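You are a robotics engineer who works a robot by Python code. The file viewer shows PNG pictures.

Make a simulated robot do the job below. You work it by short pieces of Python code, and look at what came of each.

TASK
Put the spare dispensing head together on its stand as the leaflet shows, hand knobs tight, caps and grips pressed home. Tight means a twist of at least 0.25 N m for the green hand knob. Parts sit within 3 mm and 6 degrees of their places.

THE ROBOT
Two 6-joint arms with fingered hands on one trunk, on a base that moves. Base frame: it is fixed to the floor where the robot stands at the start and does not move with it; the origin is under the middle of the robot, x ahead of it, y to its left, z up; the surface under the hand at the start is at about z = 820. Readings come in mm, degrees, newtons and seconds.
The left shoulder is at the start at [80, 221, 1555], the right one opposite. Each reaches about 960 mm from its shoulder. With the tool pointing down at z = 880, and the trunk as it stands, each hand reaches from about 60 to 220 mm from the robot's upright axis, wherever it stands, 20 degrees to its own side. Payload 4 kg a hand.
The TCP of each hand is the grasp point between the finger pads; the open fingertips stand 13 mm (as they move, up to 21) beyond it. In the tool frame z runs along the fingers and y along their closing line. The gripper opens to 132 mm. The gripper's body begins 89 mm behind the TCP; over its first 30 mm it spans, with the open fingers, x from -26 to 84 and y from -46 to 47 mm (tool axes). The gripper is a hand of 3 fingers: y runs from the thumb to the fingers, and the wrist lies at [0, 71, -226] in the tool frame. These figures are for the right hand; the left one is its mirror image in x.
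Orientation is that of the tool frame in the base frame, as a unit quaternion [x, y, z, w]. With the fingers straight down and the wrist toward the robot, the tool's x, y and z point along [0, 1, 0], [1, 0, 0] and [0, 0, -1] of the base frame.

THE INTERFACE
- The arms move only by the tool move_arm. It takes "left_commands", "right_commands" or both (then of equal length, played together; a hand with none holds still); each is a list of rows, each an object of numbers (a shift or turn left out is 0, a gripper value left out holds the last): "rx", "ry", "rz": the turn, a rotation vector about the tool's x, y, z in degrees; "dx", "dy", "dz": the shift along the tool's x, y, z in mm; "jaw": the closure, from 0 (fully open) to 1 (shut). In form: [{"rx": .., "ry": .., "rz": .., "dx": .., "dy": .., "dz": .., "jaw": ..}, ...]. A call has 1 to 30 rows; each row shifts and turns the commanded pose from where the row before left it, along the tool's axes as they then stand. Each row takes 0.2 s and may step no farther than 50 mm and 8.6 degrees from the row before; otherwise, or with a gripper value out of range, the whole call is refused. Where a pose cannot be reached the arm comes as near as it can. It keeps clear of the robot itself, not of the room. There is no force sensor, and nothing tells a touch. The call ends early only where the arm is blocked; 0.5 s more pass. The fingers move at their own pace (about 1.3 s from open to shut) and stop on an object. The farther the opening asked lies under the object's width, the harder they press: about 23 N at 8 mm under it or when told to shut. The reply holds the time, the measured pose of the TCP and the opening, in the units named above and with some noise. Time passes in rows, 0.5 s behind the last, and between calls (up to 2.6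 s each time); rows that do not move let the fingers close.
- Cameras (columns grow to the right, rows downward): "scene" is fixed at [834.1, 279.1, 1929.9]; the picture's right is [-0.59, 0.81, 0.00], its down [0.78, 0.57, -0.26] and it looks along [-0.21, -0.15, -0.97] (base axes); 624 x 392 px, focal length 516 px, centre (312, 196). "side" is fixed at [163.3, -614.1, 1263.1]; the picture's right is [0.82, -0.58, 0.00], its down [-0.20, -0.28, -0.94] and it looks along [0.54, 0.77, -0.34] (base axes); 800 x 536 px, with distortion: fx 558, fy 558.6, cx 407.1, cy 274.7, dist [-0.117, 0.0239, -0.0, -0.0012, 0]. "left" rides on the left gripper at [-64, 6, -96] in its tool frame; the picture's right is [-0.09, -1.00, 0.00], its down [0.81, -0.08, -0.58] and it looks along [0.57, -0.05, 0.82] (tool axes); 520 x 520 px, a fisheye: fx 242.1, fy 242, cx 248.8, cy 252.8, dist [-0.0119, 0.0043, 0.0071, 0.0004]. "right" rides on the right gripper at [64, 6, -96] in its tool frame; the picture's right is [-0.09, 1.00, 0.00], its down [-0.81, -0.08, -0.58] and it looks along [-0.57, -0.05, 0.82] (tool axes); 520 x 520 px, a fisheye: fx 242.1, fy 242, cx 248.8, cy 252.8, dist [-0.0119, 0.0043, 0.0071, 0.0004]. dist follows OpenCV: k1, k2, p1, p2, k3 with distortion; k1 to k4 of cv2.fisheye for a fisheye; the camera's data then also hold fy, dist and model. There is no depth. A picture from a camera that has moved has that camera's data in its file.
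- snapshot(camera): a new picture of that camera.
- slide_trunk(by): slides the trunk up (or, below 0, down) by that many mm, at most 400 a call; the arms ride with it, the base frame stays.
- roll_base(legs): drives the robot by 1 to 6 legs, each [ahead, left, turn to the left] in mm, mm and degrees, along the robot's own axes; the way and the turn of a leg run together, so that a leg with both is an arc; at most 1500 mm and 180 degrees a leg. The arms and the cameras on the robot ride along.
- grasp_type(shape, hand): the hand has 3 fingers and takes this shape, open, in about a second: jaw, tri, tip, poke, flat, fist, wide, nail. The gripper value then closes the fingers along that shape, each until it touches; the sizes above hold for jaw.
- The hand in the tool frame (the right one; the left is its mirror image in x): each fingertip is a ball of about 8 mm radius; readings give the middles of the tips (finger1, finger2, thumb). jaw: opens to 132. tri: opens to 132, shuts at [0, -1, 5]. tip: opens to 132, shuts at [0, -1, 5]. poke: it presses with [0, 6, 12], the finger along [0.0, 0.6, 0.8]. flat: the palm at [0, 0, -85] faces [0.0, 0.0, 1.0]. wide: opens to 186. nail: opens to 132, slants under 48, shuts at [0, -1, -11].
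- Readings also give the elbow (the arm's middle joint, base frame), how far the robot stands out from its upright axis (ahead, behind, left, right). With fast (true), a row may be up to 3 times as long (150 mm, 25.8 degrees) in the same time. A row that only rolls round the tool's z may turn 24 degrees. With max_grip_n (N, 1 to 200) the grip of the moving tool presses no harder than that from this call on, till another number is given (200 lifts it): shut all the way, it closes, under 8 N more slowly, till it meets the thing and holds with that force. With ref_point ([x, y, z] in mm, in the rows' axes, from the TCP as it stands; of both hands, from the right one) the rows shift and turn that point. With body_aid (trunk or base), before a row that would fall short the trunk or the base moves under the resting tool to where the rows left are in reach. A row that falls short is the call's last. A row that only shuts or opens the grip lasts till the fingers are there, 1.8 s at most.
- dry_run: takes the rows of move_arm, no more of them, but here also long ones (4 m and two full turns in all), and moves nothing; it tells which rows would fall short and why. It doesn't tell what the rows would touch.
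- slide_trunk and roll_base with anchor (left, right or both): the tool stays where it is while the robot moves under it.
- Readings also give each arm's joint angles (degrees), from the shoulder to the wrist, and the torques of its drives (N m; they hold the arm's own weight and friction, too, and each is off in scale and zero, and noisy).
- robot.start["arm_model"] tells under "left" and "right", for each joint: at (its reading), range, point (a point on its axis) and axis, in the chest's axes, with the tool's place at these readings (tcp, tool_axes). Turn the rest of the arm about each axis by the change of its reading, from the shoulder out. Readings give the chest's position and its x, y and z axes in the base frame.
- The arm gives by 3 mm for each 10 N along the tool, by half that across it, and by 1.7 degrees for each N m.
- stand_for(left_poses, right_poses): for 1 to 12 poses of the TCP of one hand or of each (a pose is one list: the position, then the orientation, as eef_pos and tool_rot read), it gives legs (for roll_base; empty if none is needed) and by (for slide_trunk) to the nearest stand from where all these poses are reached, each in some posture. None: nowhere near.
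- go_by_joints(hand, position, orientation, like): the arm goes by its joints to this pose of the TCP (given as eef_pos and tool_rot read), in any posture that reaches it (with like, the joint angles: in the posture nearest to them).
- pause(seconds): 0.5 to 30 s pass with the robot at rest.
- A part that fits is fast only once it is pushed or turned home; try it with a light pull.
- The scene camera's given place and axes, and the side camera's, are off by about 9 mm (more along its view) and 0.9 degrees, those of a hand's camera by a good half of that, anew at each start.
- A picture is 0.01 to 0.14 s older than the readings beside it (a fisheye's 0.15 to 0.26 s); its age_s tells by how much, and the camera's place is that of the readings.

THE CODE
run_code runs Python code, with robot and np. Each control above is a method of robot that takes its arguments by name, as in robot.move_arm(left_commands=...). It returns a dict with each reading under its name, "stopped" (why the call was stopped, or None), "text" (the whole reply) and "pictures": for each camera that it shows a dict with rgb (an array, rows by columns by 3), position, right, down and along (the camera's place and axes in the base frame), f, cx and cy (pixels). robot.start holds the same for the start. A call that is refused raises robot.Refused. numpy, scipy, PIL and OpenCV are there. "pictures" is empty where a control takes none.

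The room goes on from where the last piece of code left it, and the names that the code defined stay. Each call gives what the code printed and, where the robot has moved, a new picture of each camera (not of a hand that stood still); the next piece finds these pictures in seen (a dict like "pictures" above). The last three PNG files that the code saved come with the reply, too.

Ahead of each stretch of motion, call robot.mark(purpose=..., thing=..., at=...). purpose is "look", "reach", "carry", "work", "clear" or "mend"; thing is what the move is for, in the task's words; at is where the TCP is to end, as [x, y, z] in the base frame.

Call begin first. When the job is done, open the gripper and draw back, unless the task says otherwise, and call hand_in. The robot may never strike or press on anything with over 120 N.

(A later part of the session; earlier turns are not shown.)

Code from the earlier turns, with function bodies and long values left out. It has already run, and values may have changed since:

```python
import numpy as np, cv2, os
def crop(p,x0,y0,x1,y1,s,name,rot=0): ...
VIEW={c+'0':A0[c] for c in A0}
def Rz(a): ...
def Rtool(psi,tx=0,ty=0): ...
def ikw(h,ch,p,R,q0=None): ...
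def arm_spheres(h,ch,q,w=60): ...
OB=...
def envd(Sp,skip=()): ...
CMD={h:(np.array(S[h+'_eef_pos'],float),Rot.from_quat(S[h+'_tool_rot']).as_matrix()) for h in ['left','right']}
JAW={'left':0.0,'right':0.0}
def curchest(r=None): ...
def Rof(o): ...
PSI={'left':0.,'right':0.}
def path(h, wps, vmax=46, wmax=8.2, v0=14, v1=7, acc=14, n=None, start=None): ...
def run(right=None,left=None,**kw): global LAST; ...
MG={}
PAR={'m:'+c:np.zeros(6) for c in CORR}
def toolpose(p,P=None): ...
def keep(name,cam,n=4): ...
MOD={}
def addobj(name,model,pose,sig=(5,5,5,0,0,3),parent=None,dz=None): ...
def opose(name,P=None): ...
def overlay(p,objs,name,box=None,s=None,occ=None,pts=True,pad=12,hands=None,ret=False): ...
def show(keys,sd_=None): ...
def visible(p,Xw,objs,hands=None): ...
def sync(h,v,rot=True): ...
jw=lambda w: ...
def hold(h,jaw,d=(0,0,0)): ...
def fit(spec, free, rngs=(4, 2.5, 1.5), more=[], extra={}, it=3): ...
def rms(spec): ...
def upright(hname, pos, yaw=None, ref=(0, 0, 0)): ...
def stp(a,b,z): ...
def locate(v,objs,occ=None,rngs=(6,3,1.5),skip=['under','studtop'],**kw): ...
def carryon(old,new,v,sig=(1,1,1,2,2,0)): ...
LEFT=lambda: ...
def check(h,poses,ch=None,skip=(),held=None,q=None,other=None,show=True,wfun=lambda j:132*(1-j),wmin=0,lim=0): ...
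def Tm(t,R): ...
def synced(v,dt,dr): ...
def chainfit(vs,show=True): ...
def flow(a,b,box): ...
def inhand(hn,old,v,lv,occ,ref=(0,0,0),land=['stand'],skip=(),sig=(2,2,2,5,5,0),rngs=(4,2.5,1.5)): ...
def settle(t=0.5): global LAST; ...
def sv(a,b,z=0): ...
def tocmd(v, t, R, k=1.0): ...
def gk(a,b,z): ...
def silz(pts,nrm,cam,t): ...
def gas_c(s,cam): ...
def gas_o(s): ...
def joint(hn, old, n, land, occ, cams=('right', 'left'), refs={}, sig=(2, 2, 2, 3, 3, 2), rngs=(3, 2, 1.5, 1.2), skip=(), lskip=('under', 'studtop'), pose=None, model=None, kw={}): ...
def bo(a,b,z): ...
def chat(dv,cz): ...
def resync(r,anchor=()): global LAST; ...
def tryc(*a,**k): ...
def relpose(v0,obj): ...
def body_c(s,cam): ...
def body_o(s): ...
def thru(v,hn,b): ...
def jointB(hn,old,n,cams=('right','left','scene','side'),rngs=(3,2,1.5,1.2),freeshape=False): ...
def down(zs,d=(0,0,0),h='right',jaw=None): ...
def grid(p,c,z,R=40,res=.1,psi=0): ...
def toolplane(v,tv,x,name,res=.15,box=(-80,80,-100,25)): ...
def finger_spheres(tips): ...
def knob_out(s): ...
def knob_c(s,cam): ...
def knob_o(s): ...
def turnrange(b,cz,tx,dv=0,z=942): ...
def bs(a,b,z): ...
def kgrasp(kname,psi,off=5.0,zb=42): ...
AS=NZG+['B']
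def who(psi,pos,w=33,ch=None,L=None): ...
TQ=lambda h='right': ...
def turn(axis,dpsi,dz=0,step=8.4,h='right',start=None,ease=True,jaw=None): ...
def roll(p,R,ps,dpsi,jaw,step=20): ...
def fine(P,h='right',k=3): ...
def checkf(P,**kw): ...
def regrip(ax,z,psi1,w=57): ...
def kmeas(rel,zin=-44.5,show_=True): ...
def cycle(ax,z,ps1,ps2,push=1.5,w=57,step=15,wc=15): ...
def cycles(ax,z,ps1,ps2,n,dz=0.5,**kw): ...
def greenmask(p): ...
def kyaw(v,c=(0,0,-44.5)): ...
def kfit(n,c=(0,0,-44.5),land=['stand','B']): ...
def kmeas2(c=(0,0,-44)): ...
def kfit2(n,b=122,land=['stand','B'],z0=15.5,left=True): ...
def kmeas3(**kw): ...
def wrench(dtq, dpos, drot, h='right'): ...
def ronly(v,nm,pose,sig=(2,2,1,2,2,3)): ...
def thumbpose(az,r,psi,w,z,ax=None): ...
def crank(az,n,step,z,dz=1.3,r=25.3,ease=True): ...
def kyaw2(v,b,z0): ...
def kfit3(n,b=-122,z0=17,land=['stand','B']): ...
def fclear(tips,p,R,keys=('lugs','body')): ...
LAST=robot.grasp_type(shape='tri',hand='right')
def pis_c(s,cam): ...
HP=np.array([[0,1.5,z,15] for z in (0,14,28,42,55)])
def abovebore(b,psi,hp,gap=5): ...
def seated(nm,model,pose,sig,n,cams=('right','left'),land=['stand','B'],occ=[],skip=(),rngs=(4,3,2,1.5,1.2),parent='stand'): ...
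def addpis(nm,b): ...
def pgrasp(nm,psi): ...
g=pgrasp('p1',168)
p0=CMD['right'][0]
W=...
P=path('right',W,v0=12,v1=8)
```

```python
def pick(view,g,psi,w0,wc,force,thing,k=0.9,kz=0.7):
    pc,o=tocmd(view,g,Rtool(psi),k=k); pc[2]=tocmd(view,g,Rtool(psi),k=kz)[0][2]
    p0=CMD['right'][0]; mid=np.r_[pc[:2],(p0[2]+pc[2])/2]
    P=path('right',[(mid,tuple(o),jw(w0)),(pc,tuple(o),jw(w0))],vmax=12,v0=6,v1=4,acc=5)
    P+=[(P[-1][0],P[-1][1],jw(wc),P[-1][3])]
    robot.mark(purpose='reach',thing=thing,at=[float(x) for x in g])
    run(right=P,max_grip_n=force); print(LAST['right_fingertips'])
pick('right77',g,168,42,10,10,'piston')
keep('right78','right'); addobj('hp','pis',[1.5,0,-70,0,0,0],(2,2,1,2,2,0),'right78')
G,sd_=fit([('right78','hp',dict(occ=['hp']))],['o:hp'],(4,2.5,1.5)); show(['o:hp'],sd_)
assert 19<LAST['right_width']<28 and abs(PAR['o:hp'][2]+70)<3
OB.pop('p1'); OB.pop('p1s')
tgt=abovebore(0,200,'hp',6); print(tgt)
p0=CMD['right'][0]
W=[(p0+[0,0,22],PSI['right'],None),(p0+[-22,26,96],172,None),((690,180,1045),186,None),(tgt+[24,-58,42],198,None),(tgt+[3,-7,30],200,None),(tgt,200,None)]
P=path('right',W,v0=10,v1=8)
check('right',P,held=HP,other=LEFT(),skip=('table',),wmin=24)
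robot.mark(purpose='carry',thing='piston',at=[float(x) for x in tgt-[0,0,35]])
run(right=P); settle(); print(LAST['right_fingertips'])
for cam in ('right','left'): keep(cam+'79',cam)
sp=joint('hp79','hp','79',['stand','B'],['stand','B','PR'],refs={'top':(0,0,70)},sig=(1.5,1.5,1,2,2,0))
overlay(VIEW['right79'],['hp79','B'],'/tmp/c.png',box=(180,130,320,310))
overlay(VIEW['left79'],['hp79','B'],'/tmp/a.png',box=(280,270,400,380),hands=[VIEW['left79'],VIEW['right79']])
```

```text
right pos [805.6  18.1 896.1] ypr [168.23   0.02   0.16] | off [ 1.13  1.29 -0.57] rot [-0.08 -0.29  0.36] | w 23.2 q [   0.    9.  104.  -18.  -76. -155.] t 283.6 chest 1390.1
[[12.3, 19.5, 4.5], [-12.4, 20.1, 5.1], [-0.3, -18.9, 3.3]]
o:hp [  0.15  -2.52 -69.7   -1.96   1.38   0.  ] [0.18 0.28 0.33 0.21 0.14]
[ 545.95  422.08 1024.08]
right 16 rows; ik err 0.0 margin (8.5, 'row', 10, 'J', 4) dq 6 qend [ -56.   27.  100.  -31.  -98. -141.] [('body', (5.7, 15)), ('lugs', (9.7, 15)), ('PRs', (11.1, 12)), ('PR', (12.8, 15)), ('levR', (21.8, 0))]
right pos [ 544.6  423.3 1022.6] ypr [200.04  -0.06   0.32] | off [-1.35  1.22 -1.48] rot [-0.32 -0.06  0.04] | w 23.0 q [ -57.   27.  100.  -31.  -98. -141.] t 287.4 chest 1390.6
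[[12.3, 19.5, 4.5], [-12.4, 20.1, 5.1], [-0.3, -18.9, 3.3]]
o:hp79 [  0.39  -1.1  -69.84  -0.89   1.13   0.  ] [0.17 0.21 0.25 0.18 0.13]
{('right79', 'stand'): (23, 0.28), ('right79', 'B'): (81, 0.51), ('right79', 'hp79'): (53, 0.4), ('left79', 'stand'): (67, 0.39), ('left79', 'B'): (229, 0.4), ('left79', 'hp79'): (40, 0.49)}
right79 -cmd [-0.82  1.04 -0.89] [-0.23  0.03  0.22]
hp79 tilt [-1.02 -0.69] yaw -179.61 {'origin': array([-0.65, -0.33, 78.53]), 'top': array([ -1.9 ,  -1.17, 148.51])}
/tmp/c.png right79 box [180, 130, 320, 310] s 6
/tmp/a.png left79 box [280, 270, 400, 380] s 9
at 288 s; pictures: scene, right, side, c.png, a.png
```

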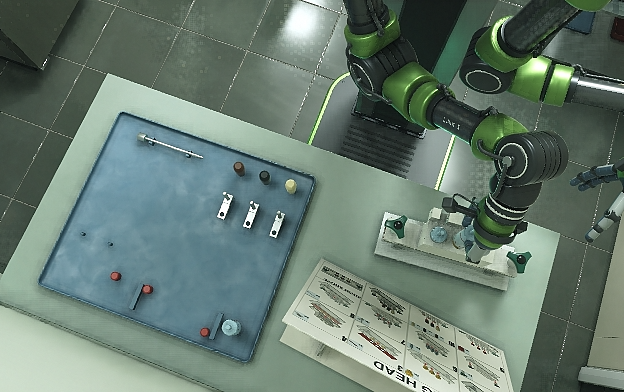

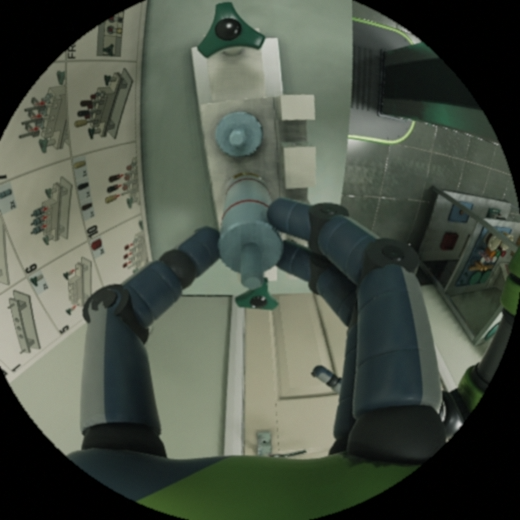

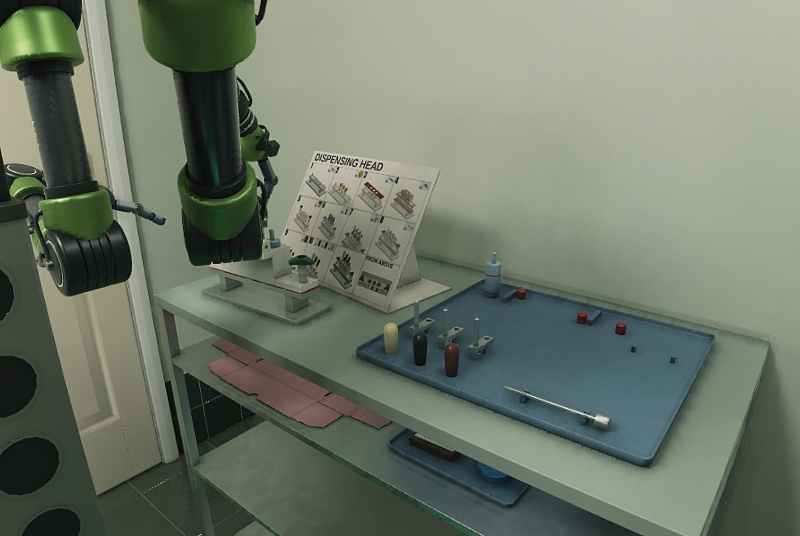

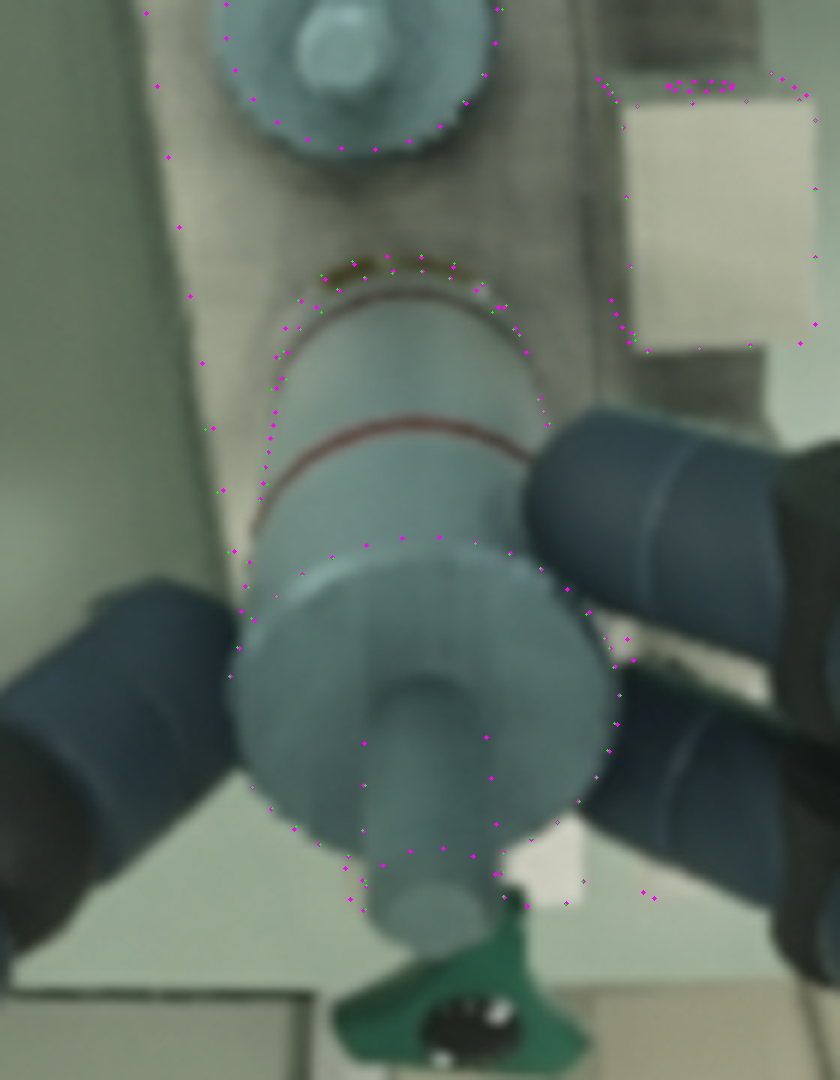

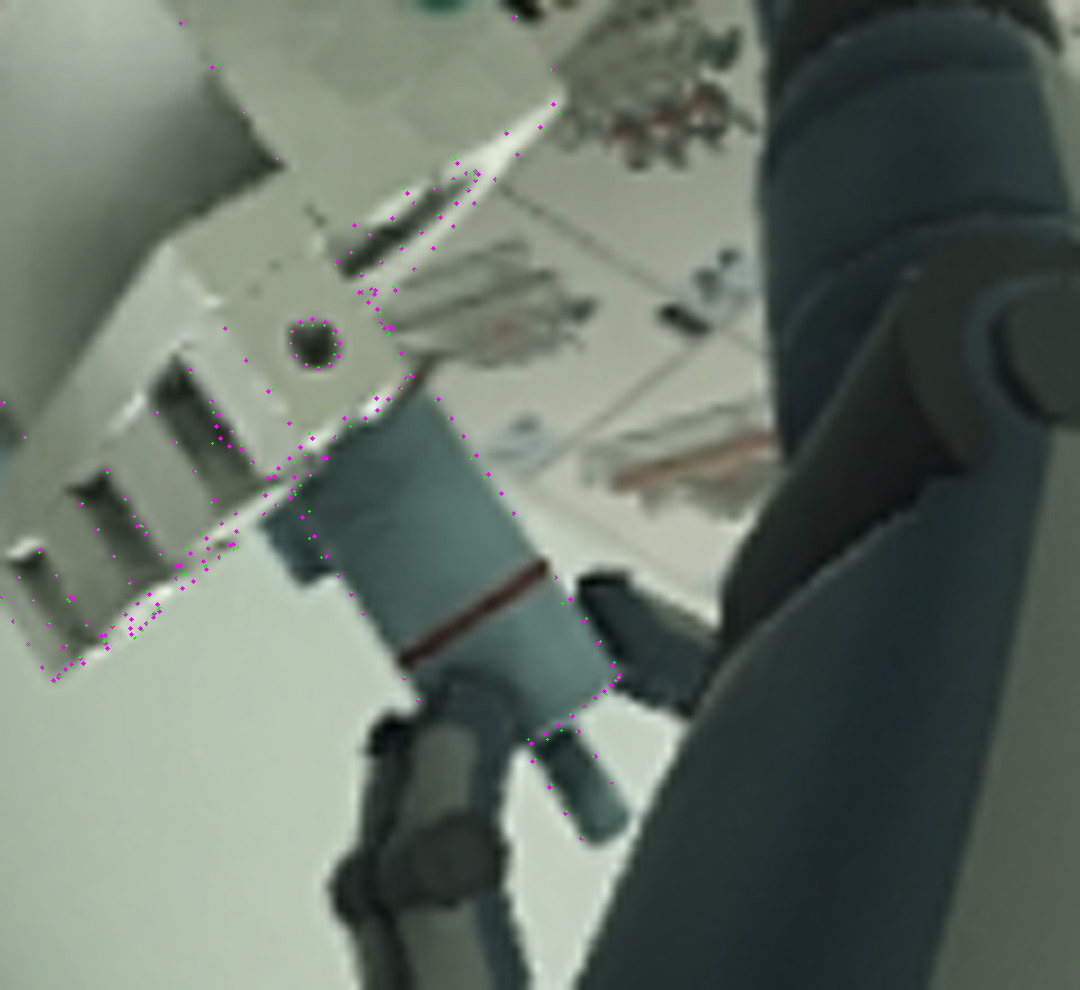

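```python
def pis_in(n,b):
    t,R=upright('hp'+n,bs(0,b,71.5)); pc,o=tocmd('right'+n,t,R); print(pc,o,CMD['right'][0])
    R=Rof(o); j=JAW['right']; dz=CMD['right'][0][2]-pc[2]
    P=[(pc+[0,0,-z],R,j,o[0]) for z in (-dz*.55,-dz*.15,0.8,2.5,5,8.5,12.5)]
    robot.mark(purpose='carry',thing='piston',at=[float(x) for x in pc-[0,0,31]])
    a=TQ(); run(right=P); print(TQ()-a,LAST['right_fingertips']); m=str(int(n)+1)
    for cam in ('right','left'): keep(cam+m,cam)
    sp=joint('hp'+m,'hp'+n,m,['stand','B'],['stand','B']+SEATED,refs={'top':(0,0,70)},sig=(1.5,1.5,3,2,2,0))
    overlay(VIEW['right'+m],['hp'+m,'B'],'/tmp/c.png',box=(180,130,320,310))
SEATED=['PR']
pis_in('79',0)
```

```text
[ 547.44  423.96 1020.61] [200.    -1.02   0.68] [ 545.95  422.08 1024.08]
right pos [ 544.6  425.3 1007. ] ypr [200.04  -1.19   0.69] | off [-2.84  1.34 -1.11] rot [-0.07  0.15  0.04] | w 22.1 q [ -57.   27.   98.  -30.  -97. -140.] t 290.1 chest 1390.6
[ 1.17  0.17  0.87 -0.14  0.06  0.06  0.01] [[12.1, 16.3, 4.5], [-11.5, 18.2, 5.0], [-0.6, -17.0, 3.0]]
o:hp80 [ -0.07  -1.14 -70.07  -0.68   1.49   0.  ] [0.23 0.49 0.26 0.35 0.17]
{('right80', 'stand'): (22, 0.23), ('right80', 'B'): (92, 0.47), ('right80', 'hp80'): (37, 0.41), ('left80', 'stand'): (67, 0.39), ('left80', 'B'): (225, 0.4), ('left80', 'hp80'): (44, 0.43)}
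right80 -cmd [-0.97  0.98 -1.24] [-0.06  0.27  0.25]
hp80 tilt [-0.2  -0.04] yaw -179.57 {'origin': array([ 0.24,  0.44, 61.98]), 'top': array([  0.  ,   0.39, 131.98])}
/tmp/c.png right80 box [180, 130, 320, 310] s 6
at 290 s; pictures: scene, right, side, c.png
```

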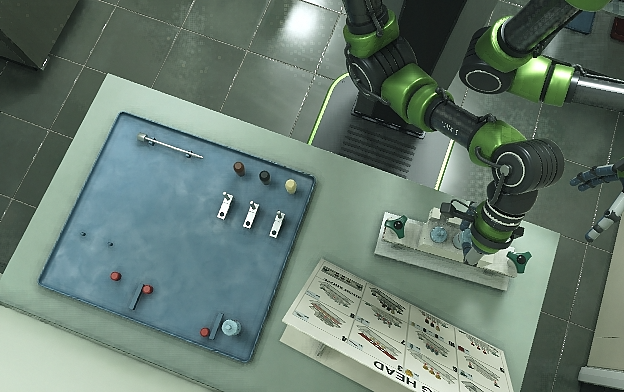

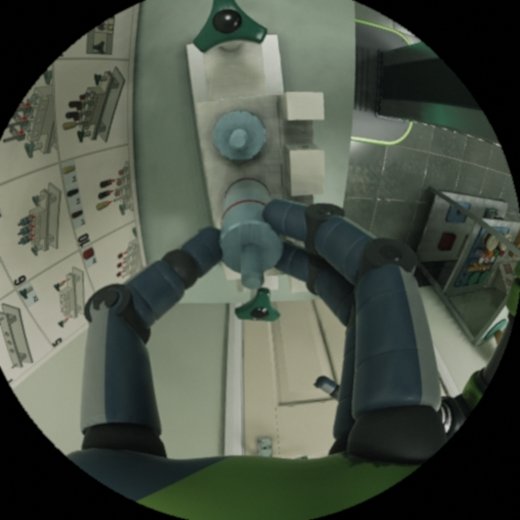

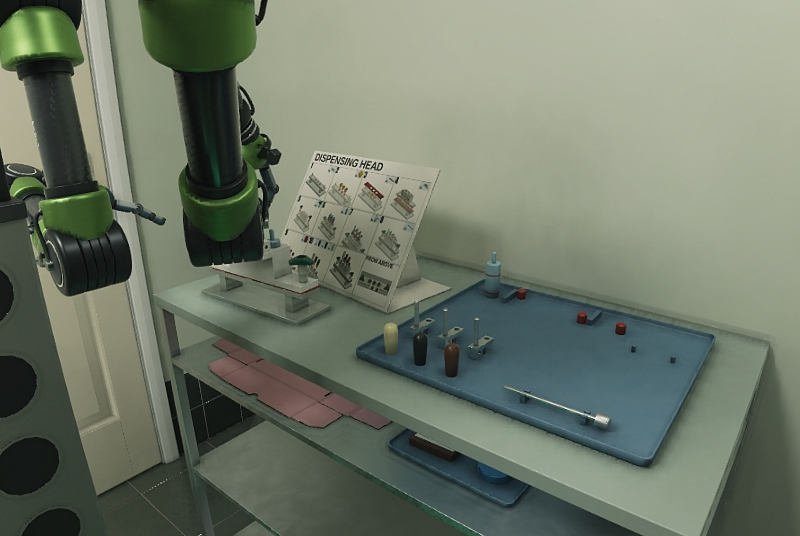

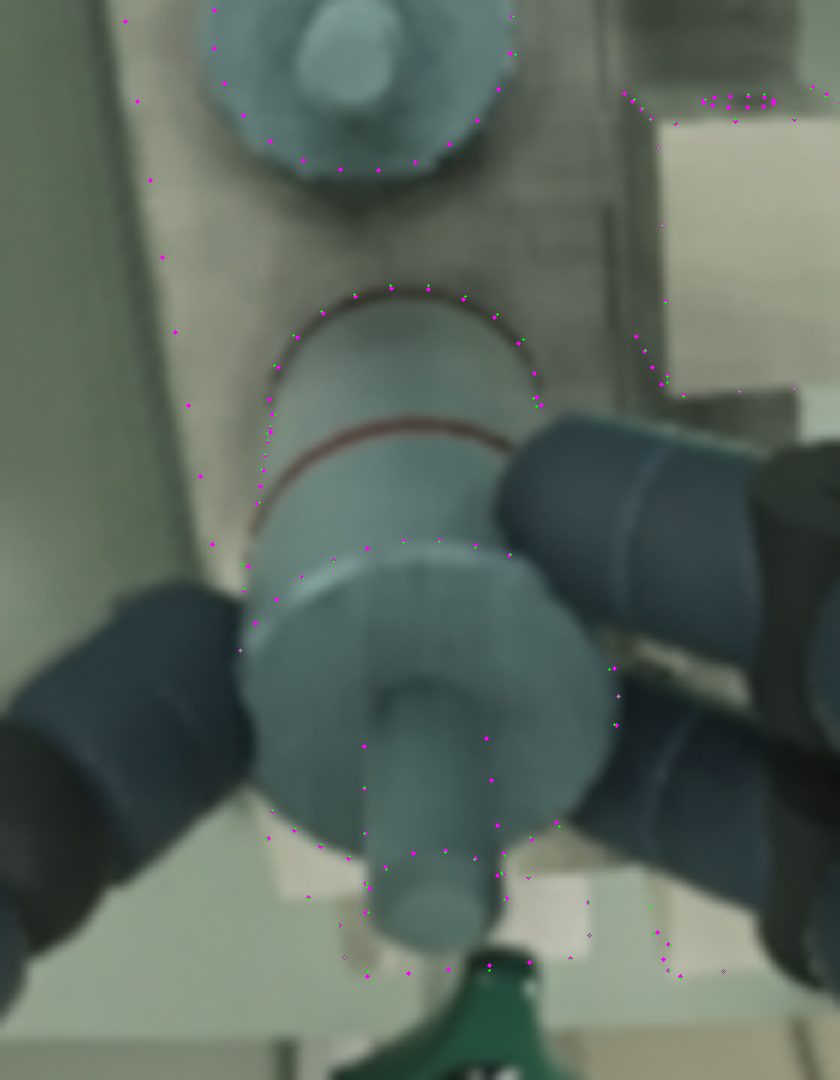

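```python
def pis_go(n,nm,b):
    p0,R=CMD['right']; ps=PSI['right']; j=JAW['right']; t,Ro=opose('hp'+n); d=bs(0,b,0)-(t+Ro[:,2]*65); d[2]=0
    D=toolpose(VIEW['right'+n])[0][2]-987.3
    P=[(p0+d*s+[0,0,-z*D],R,j,ps) for s,z in ((.6,.17),(1,.45),(1,.76),(1,1))]
    a=TQ(); run(right=P); print(TQ()-a)
    robot.mark(purpose='clear',thing='piston',at=[float(x) for x in CMD['right'][0]])
    run(right=hold('right',jw(36))); m=str(int(n)+1)
    for cam in ('right','left'): keep(cam+m,cam)
    seated(nm,'pis',[0.15,b+.1,13,0,0,0],(.4,.4,3,.4,.4,0),m,skip=('bot',),occ=SEATED); SEATED.append(nm); addpis(nm,b)
    overlay(VIEW['right'+m],[nm,'B'],'/tmp/c.png',box=(190,150,310,290))
pis_go('80','PM',0)
```

```text
right pos [546.1 424.2 986. ] ypr [200.11  -0.85   0.59] | off [-1.55  0.49 -2.54] rot [ 0.15 -0.14  0.11] | w 21.1 q [ -57.   25.   97.  -30.  -95. -138.] t 291.3 chest 1390.6
[-0.67 -0.76  0.19 -0.06 -0.18  0.1   0.07]
right pos [546.1 423.8 986.3] ypr [200.11  -0.75   0.52] | off [-1.55  0.09 -2.24] rot [ 0.24 -0.2   0.11] | w 35.7 q [ -57.   25.   97.  -30.  -94. -138.] t 292.6 chest 1390.6
o:PM [ 0.36 -0.13 12.69  0.26  0.1   0.  ] [0.28 0.3  0.31 0.22 0.21]
{('right81', 'PM'): (45, 0.45), ('left81', 'PM'): (22, 0.54)}
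/tmp/c.png right81 box [190, 150, 310, 290] s 7
at 293 s; pictures: scene, right, side, c.png
```

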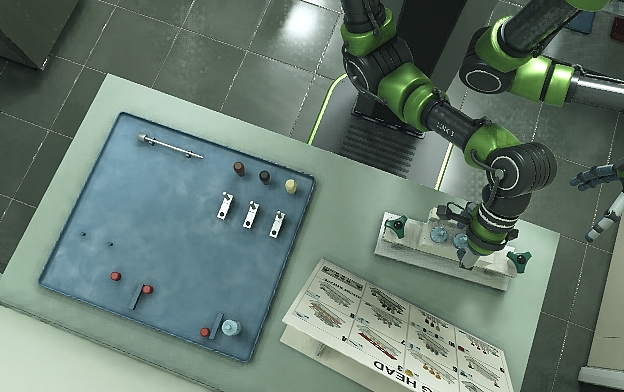

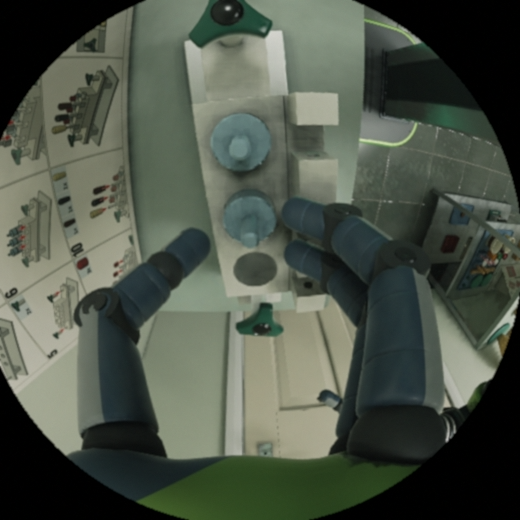

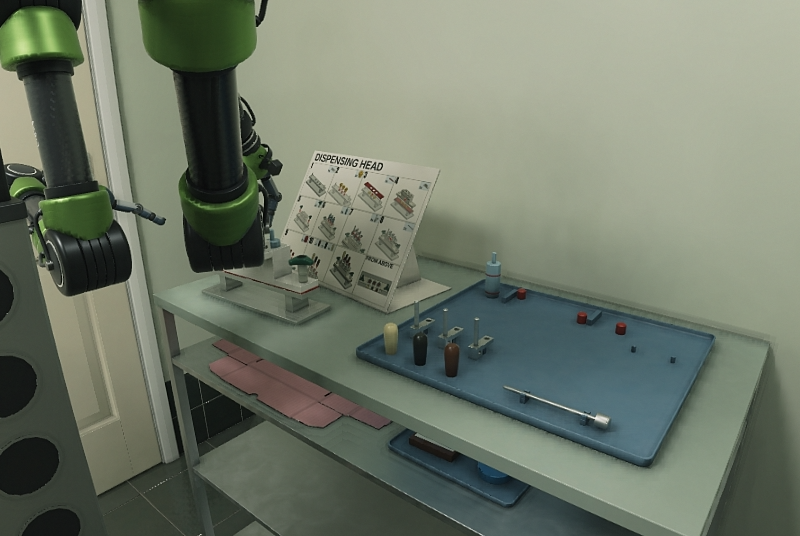

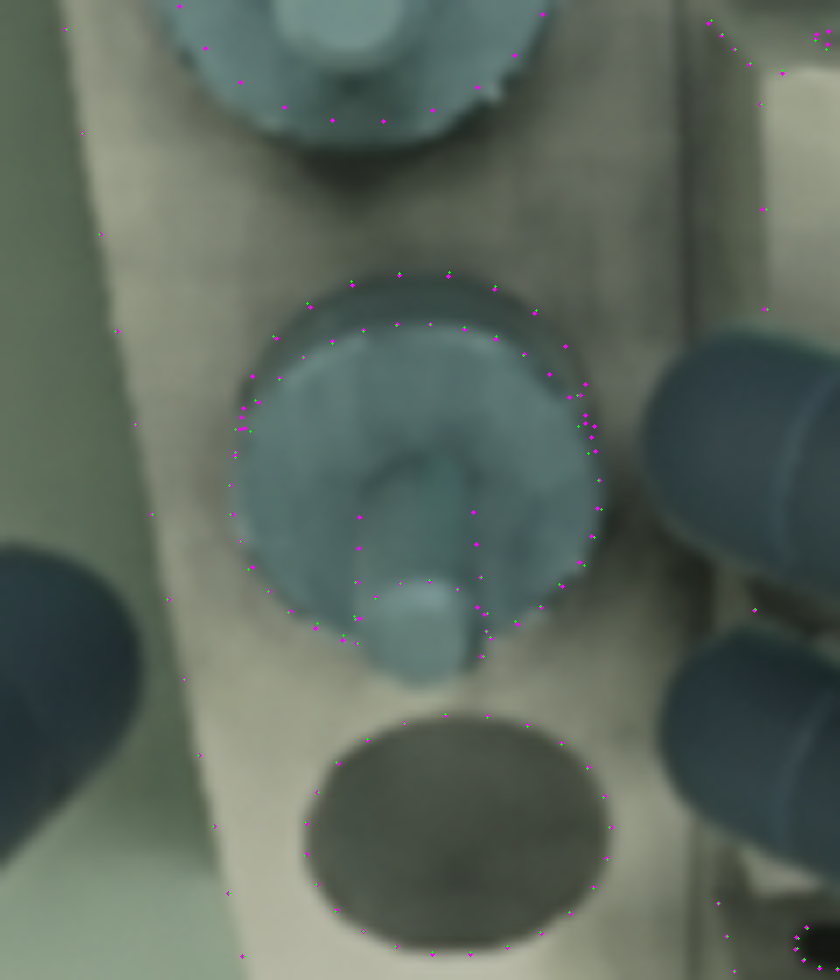

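```python
g=pgrasp('p3',182); p0=CMD['right'][0]
W=[(p0+[2,-6,18],200,None),(p0+[30,-80,36],197,jw(40)),((665,200,1015),190,jw(46)),((780,115,998),184,jw(46)),(g+[-32,-22,68],182,jw(46)),(g+[0,0,32],182,jw(46))]
P=path('right',W,v0=12,v1=8)
check('right',P,other=LEFT(),wmin=36)
print(min(envd(arm_spheres('right',curchest(),ikw('right',curchest(),p[0],p[1])[0],46))['leaflet'] for p in P))
robot.mark(purpose='reach',thing='piston',at=[float(x) for x in g])
run(right=P); settle()
keep('right82','right')
sp=locate('right82',['p3'],['p3'],rngs=(5,3,2,1.5),skip=('bot',))
overlay(VIEW['right82'],['p3'],'/tmp/b.png',box=(170,130,330,290))
```

```text
right 16 rows; ik err 0.0 margin (9.0, 'row', 9, 'J', 5) dq 10 qend [  -8.   36.   67.  -15.  -66. -158.] [('p3s', (17.4, 14)), ('PMs', (18.5, 0)), ('p3', (20.2, 15)), ('lugs', (22.4, 0)), ('PRs', (26.5, 0))]
42.967897898126395
right pos [938.3 157.8 926.3] ypr [182.27   0.24  -0.08] | off [ 0.53  0.38 -0.6 ] rot [ 0.09 -0.24  0.27] | w 44.9 q [  -8.   35.   69.  -14.  -67. -158.] t 296.4 chest 1390.4
right82 tool [938.63 159.56 925.78] [182.33   0.24  -0.09] -cmd [ 0.86  2.14 -1.12] [ 0.1  -0.24  0.33] adj [ 0.36  1.18 -0.39 -0.   -0.04 -0.  ] sd [0.08 0.22 0.44]
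{('right82', 'p3'): (63, 0.39)}
/tmp/b.png right82 box [170, 130, 330, 290] s 6
at 297 s; pictures: scene, right, side, b.png
```

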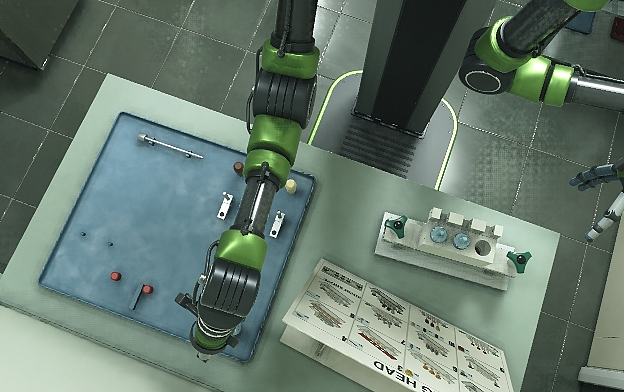

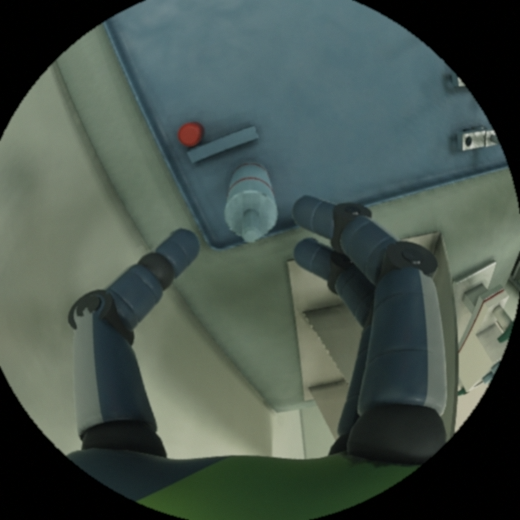

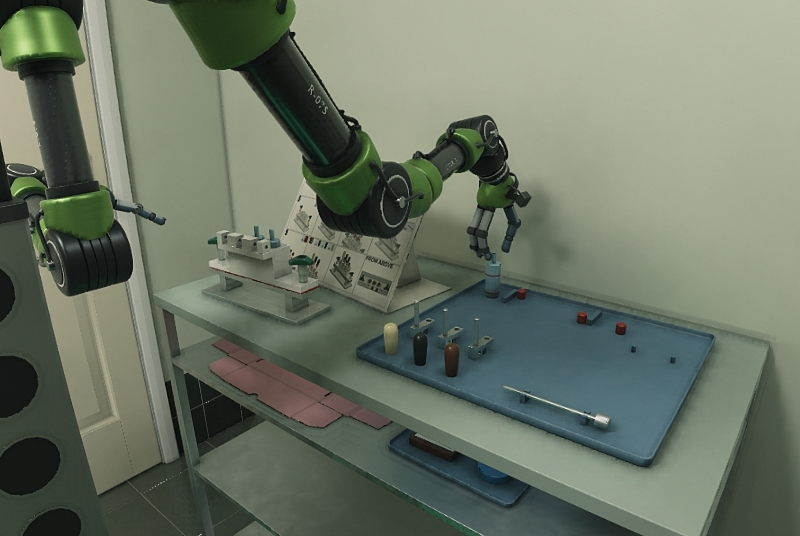

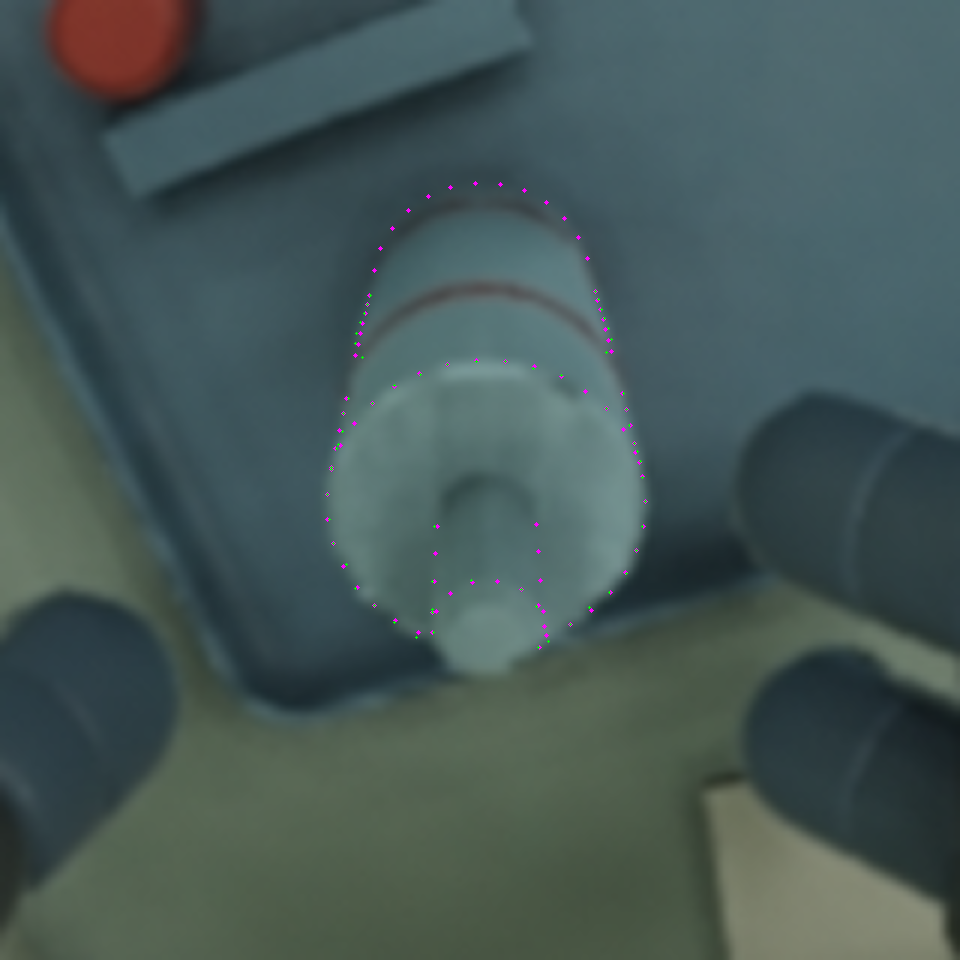

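```python
pick('right82',g,182,42,10,10,'piston')
keep('right83','right'); addobj('hp','pis',[1.5,0,-70,0,0,0],(2,2,1,1,1,0),'right83')
G,sd_=fit([('right83','hp',dict(occ=['hp'],skip=('bot',)))],['o:hp'],(4,2.5,1.5)); show(['o:hp'],sd_)
assert 19<LAST['right_width']<28 and abs(PAR['o:hp'][2]+70)<3
OB.pop('p3'); OB.pop('p3s')
tgt=abovebore(44,200,'hp',6)+[0.6,-0.6,0]; print(tgt)
p0=CMD['right'][0]
W=[(p0+[0,0,20],PSI['right'],None),(p0+[-40,-26,70],182,None),((780,115,1010),184,None),((665,200,1048),190,None),(tgt+[30,-80,41],198,None),(tgt+[3,-7,30],200,None),(tgt,200,None)]
P=path('right',W,v0=10,v1=8)
check('right',P,held=HP,other=LEFT(),skip=('table',),wmin=24)
robot.mark(purpose='carry',thing='piston',at=[float(x) for x in tgt-[0,0,35]])
run(right=P); settle(); print(LAST['right_fingertips'])
for cam in ('right','left'): keep(cam+'84',cam)
sp=joint('hp84','hp','84',['stand','B'],['stand','B']+SEATED,refs={'top':(0,0,70)},sig=(1.5,1.5,1,2,2,0))
overlay(VIEW['right84'],['hp84','B'],'/tmp/c.png',box=(180,130,320,310))
overlay(VIEW['left84'],['hp84','B'],'/tmp/a.png',box=(280,270,400,380),hands=[VIEW['left84'],VIEW['right84']])
```

```text
right pos [937.8 156.6 895.5] ypr [181.78   0.16  -0.16] | off [ 0.81  1.1  -0.19] rot [ 0.26 -0.4   0.11] | w 22.4 q [  -8.   34.   65.  -15.  -62. -156.] t 299.3 chest 1390.4
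[[11.7, 18.4, 4.1], [-11.5, 18.8, 5.3], [-0.2, -19.7, 2.9]]
o:hp [  0.52   0.5  -69.59   0.31   0.78   0.  ] [0.22 0.48 0.35 0.34 0.16]
[ 530.93  465.83 1023.98]
right 18 rows; ik err 0.0 margin (8.4, 'row', 11, 'J', 4) dq 12 qend [ -60.   32.   91.  -32.  -96. -137.] [('body', (5.6, 17)), ('PMs', (9.3, 14)), ('lugs', (10.4, 17)), ('PRs', (12.0, 13)), ('PM', (15.0, 17))]
right pos [ 529.2  466.  1022.9] ypr [200.27   0.32   0.06] | off [-1.73  0.17 -1.08] rot [ 0.06 -0.32  0.27] | w 22.3 q [ -60.   32.   92.  -32.  -97. -137.] t 303.5 chest 1389.3
[[11.7, 18.4, 4.1], [-11.5, 18.8, 5.3], [-0.2, -19.8, 3.8]]
o:hp84 [  0.85  -0.64 -70.26  -0.32   0.05   0.  ] [0.16 0.2  0.24 0.17 0.13]
{('right84', 'stand'): (24, 0.27), ('right84', 'B'): (120, 0.46), ('right84', 'hp84'): (54, 0.42), ('left84', 'stand'): (65, 0.37), ('left84', 'B'): (222, 0.4), ('left84', 'hp84'): (33, 0.52)}
right84 -cmd [-1.38 -0.75 -0.55] [ 0.02 -0.1   0.43]
hp84 tilt [-0.15 -0.3 ] yaw -179.39 {'origin': array([-1.28, 44.2 , 78.35]), 'top': array([ -1.46,  43.83, 148.34])}
/tmp/c.png right84 box [180, 130, 320, 310] s 6
/tmp/a.png left84 box [280, 270, 400, 380] s 9
at 304 s; pictures: scene, right, side, c.png, a.png
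```

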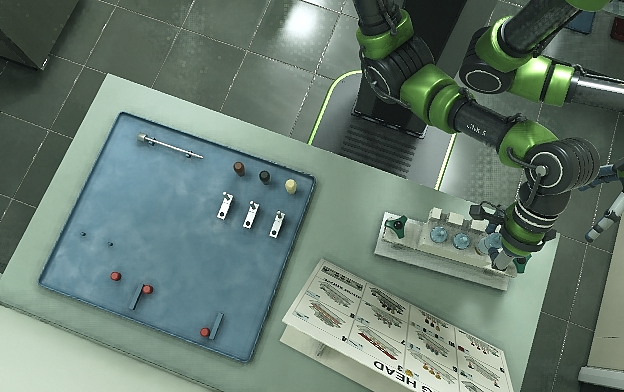

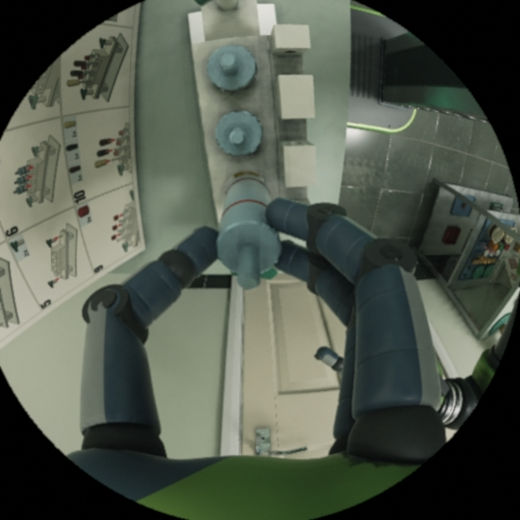

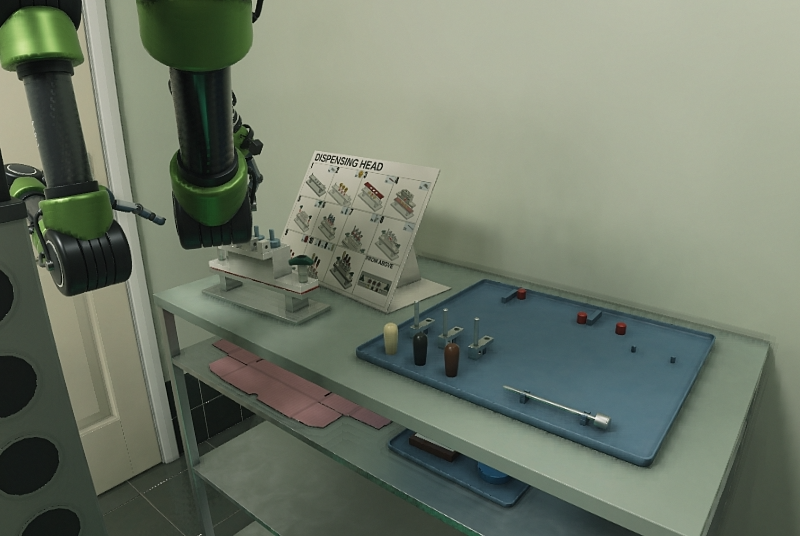

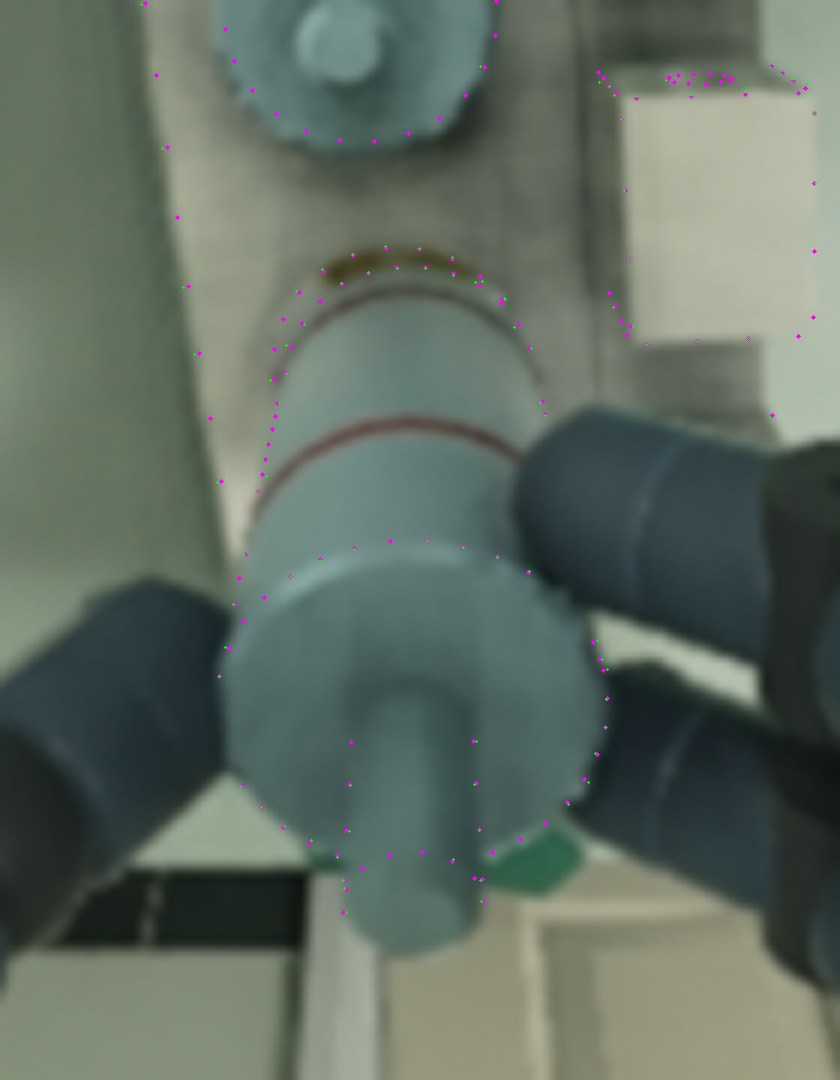

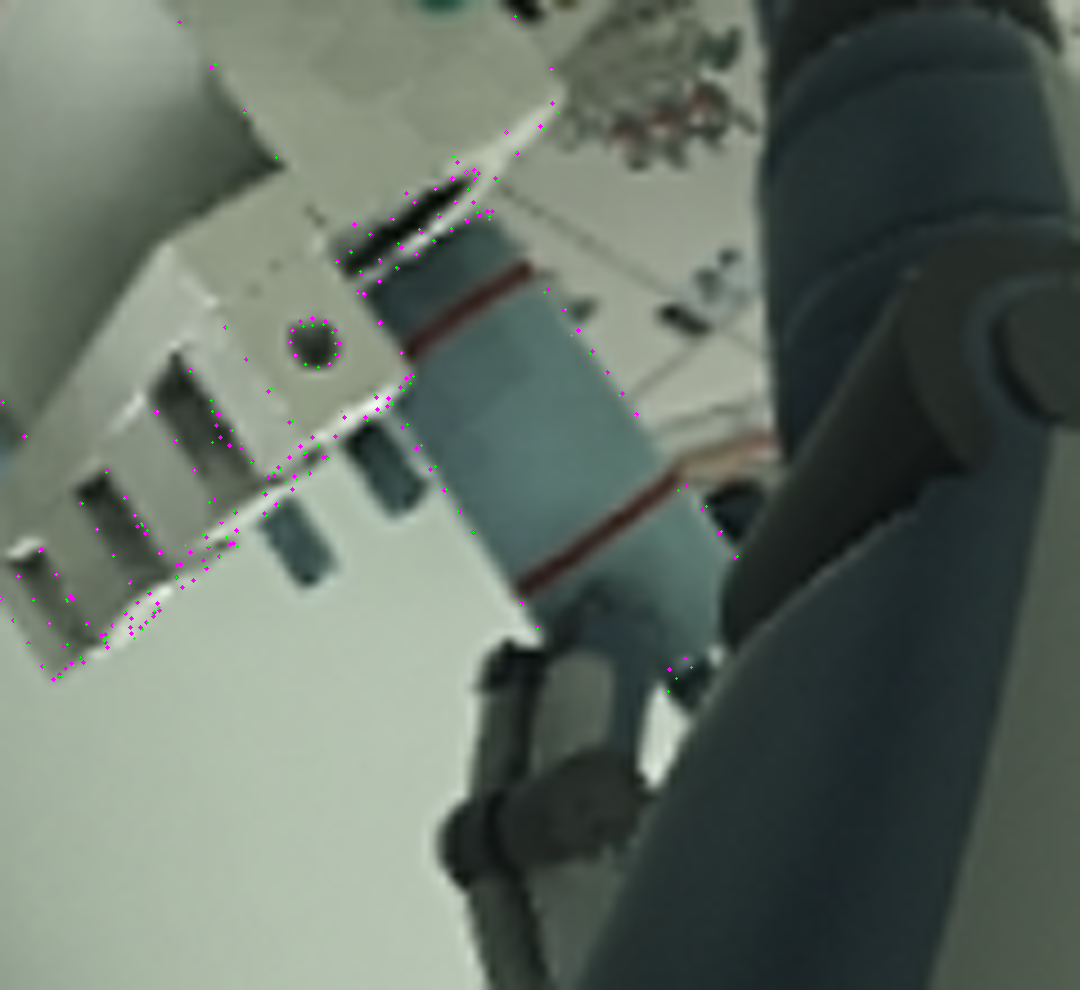

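```python
pis_in('84',44)
```

```text
[ 532.33  466.61 1020.7 ] [200.    -0.15   0.3 ] [ 530.93  465.83 1023.98]
right pos [ 531.3  466.5 1007.8] ypr [200.36   0.22   0.12] | off [-1.03 -0.11 -0.4 ] rot [ 0.3  -0.29  0.36] | w 20.7 q [ -60.   31.   91.  -32.  -95. -136.] t 305.8 chest 1389.3
[ 0.57 -1.   -0.69 -0.08  0.05  0.19  0.09] [[12.6, 14.7, 6.0], [-11.7, 16.8, 4.2], [0.0, -17.6, 2.9]]
o:hp85 [  1.06  -0.51 -69.43  -0.19   0.17   0.  ] [0.23 0.45 0.29 0.34 0.17]
{('right85', 'stand'): (21, 0.25), ('right85', 'B'): (130, 0.49), ('right85', 'hp85'): (33, 0.3), ('left85', 'stand'): (67, 0.38), ('left85', 'B'): (210, 0.39), ('left85', 'hp85'): (28, 0.46)}
right85 -cmd [-0.88 -0.25  0.97] [ 0.3  -0.12  0.45]
hp85 tilt [-0.24 -0.13] yaw -179.38 {'origin': array([ 0.69, 44.58, 64.91]), 'top': array([  0.4 ,  44.42, 134.91])}
/tmp/c.png right85 box [180, 130, 320, 310] s 6
at 306 s; pictures: scene, right, side, c.png
```

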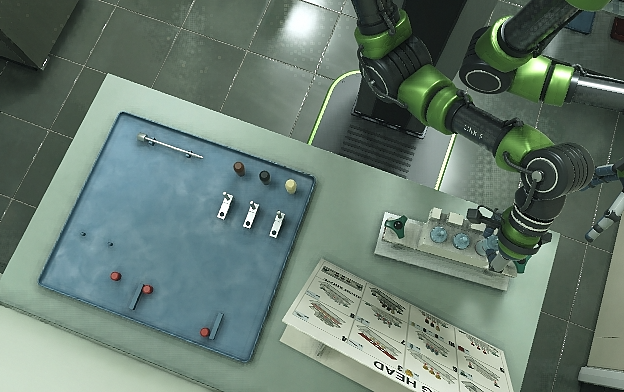

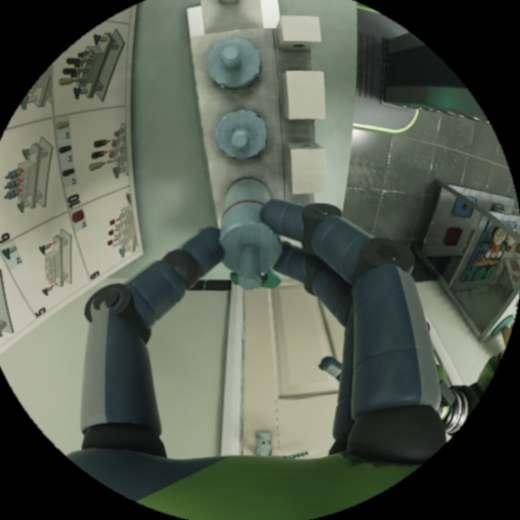

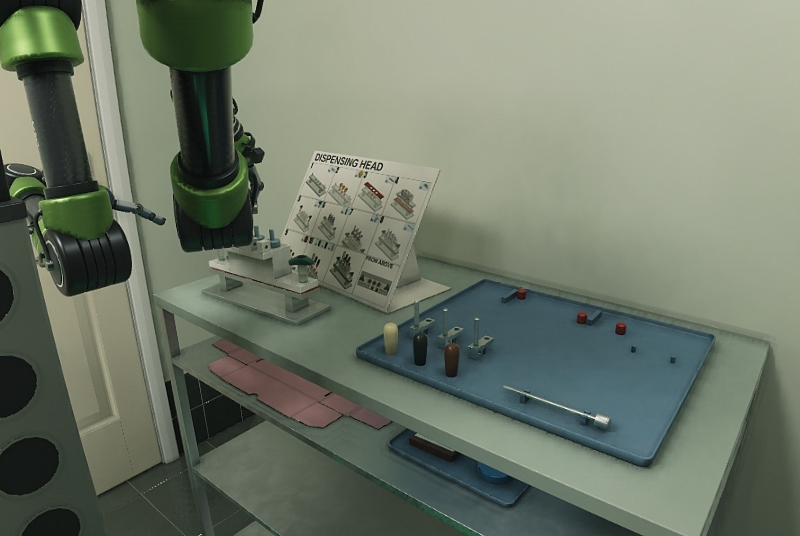

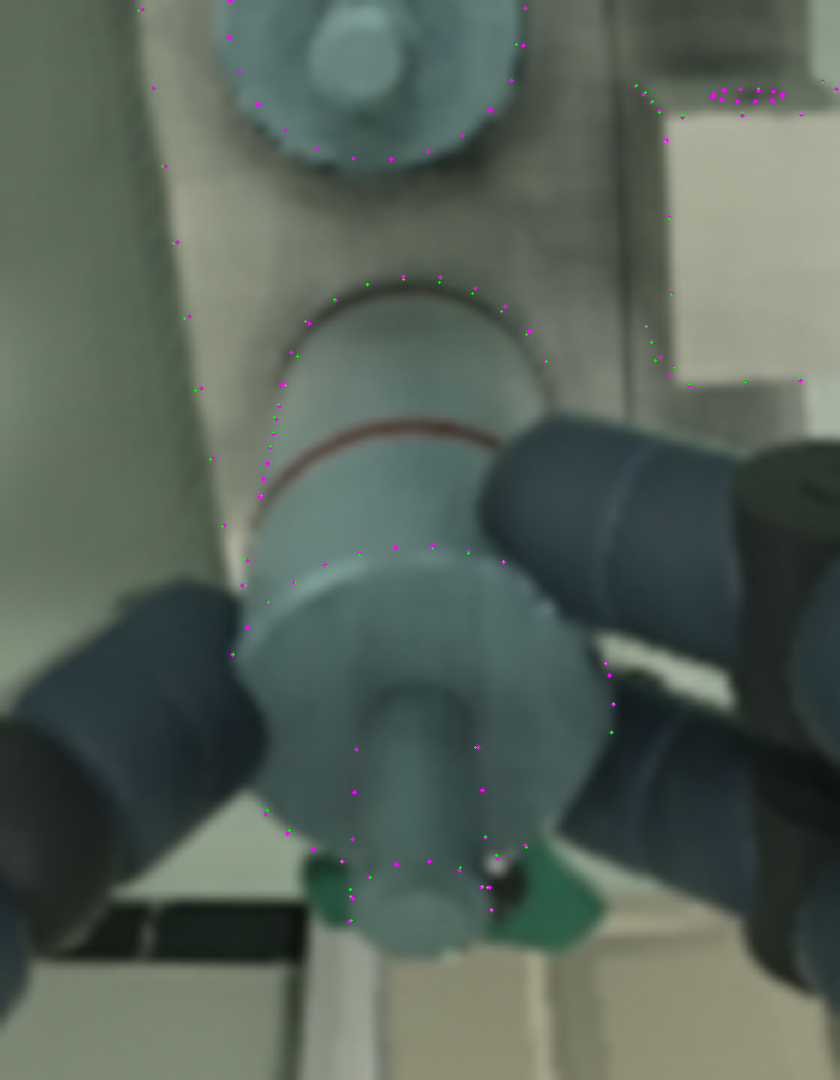

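```python
pis_go('85','PL',44)
```

```text
right pos [532.  465.8 984.5] ypr [200.2    0.13   0.19] | off [-0.16 -0.4  -1.83] rot [ 0.2  -0.22  0.2 ] | w 20.7 q [ -60.   29.   89.  -32.  -92. -134.] t 307.1 chest 1389.3
[ 0.04  0.54 -0.08  0.26 -0.04 -0.2  -0.17]
right pos [532.3 465.7 984.9] ypr [200.2    0.13   0.19] | off [ 0.14 -0.5  -1.43] rot [ 0.2  -0.22  0.2 ] | w 36.1 q [ -60.   29.   89.  -32.  -92. -134.] t 308.5 chest 1389.3
o:PL [-0.17 43.99 12.55  0.14 -0.1   0.  ] [0.27 0.3  0.2  0.21 0.2 ]
{('right86', 'PL'): (50, 0.42), ('left86', 'PL'): (30, 0.4)}
/tmp/c.png right86 box [190, 150, 310, 290] s 7
at 309 s; pictures: scene, right, side, c.png
```

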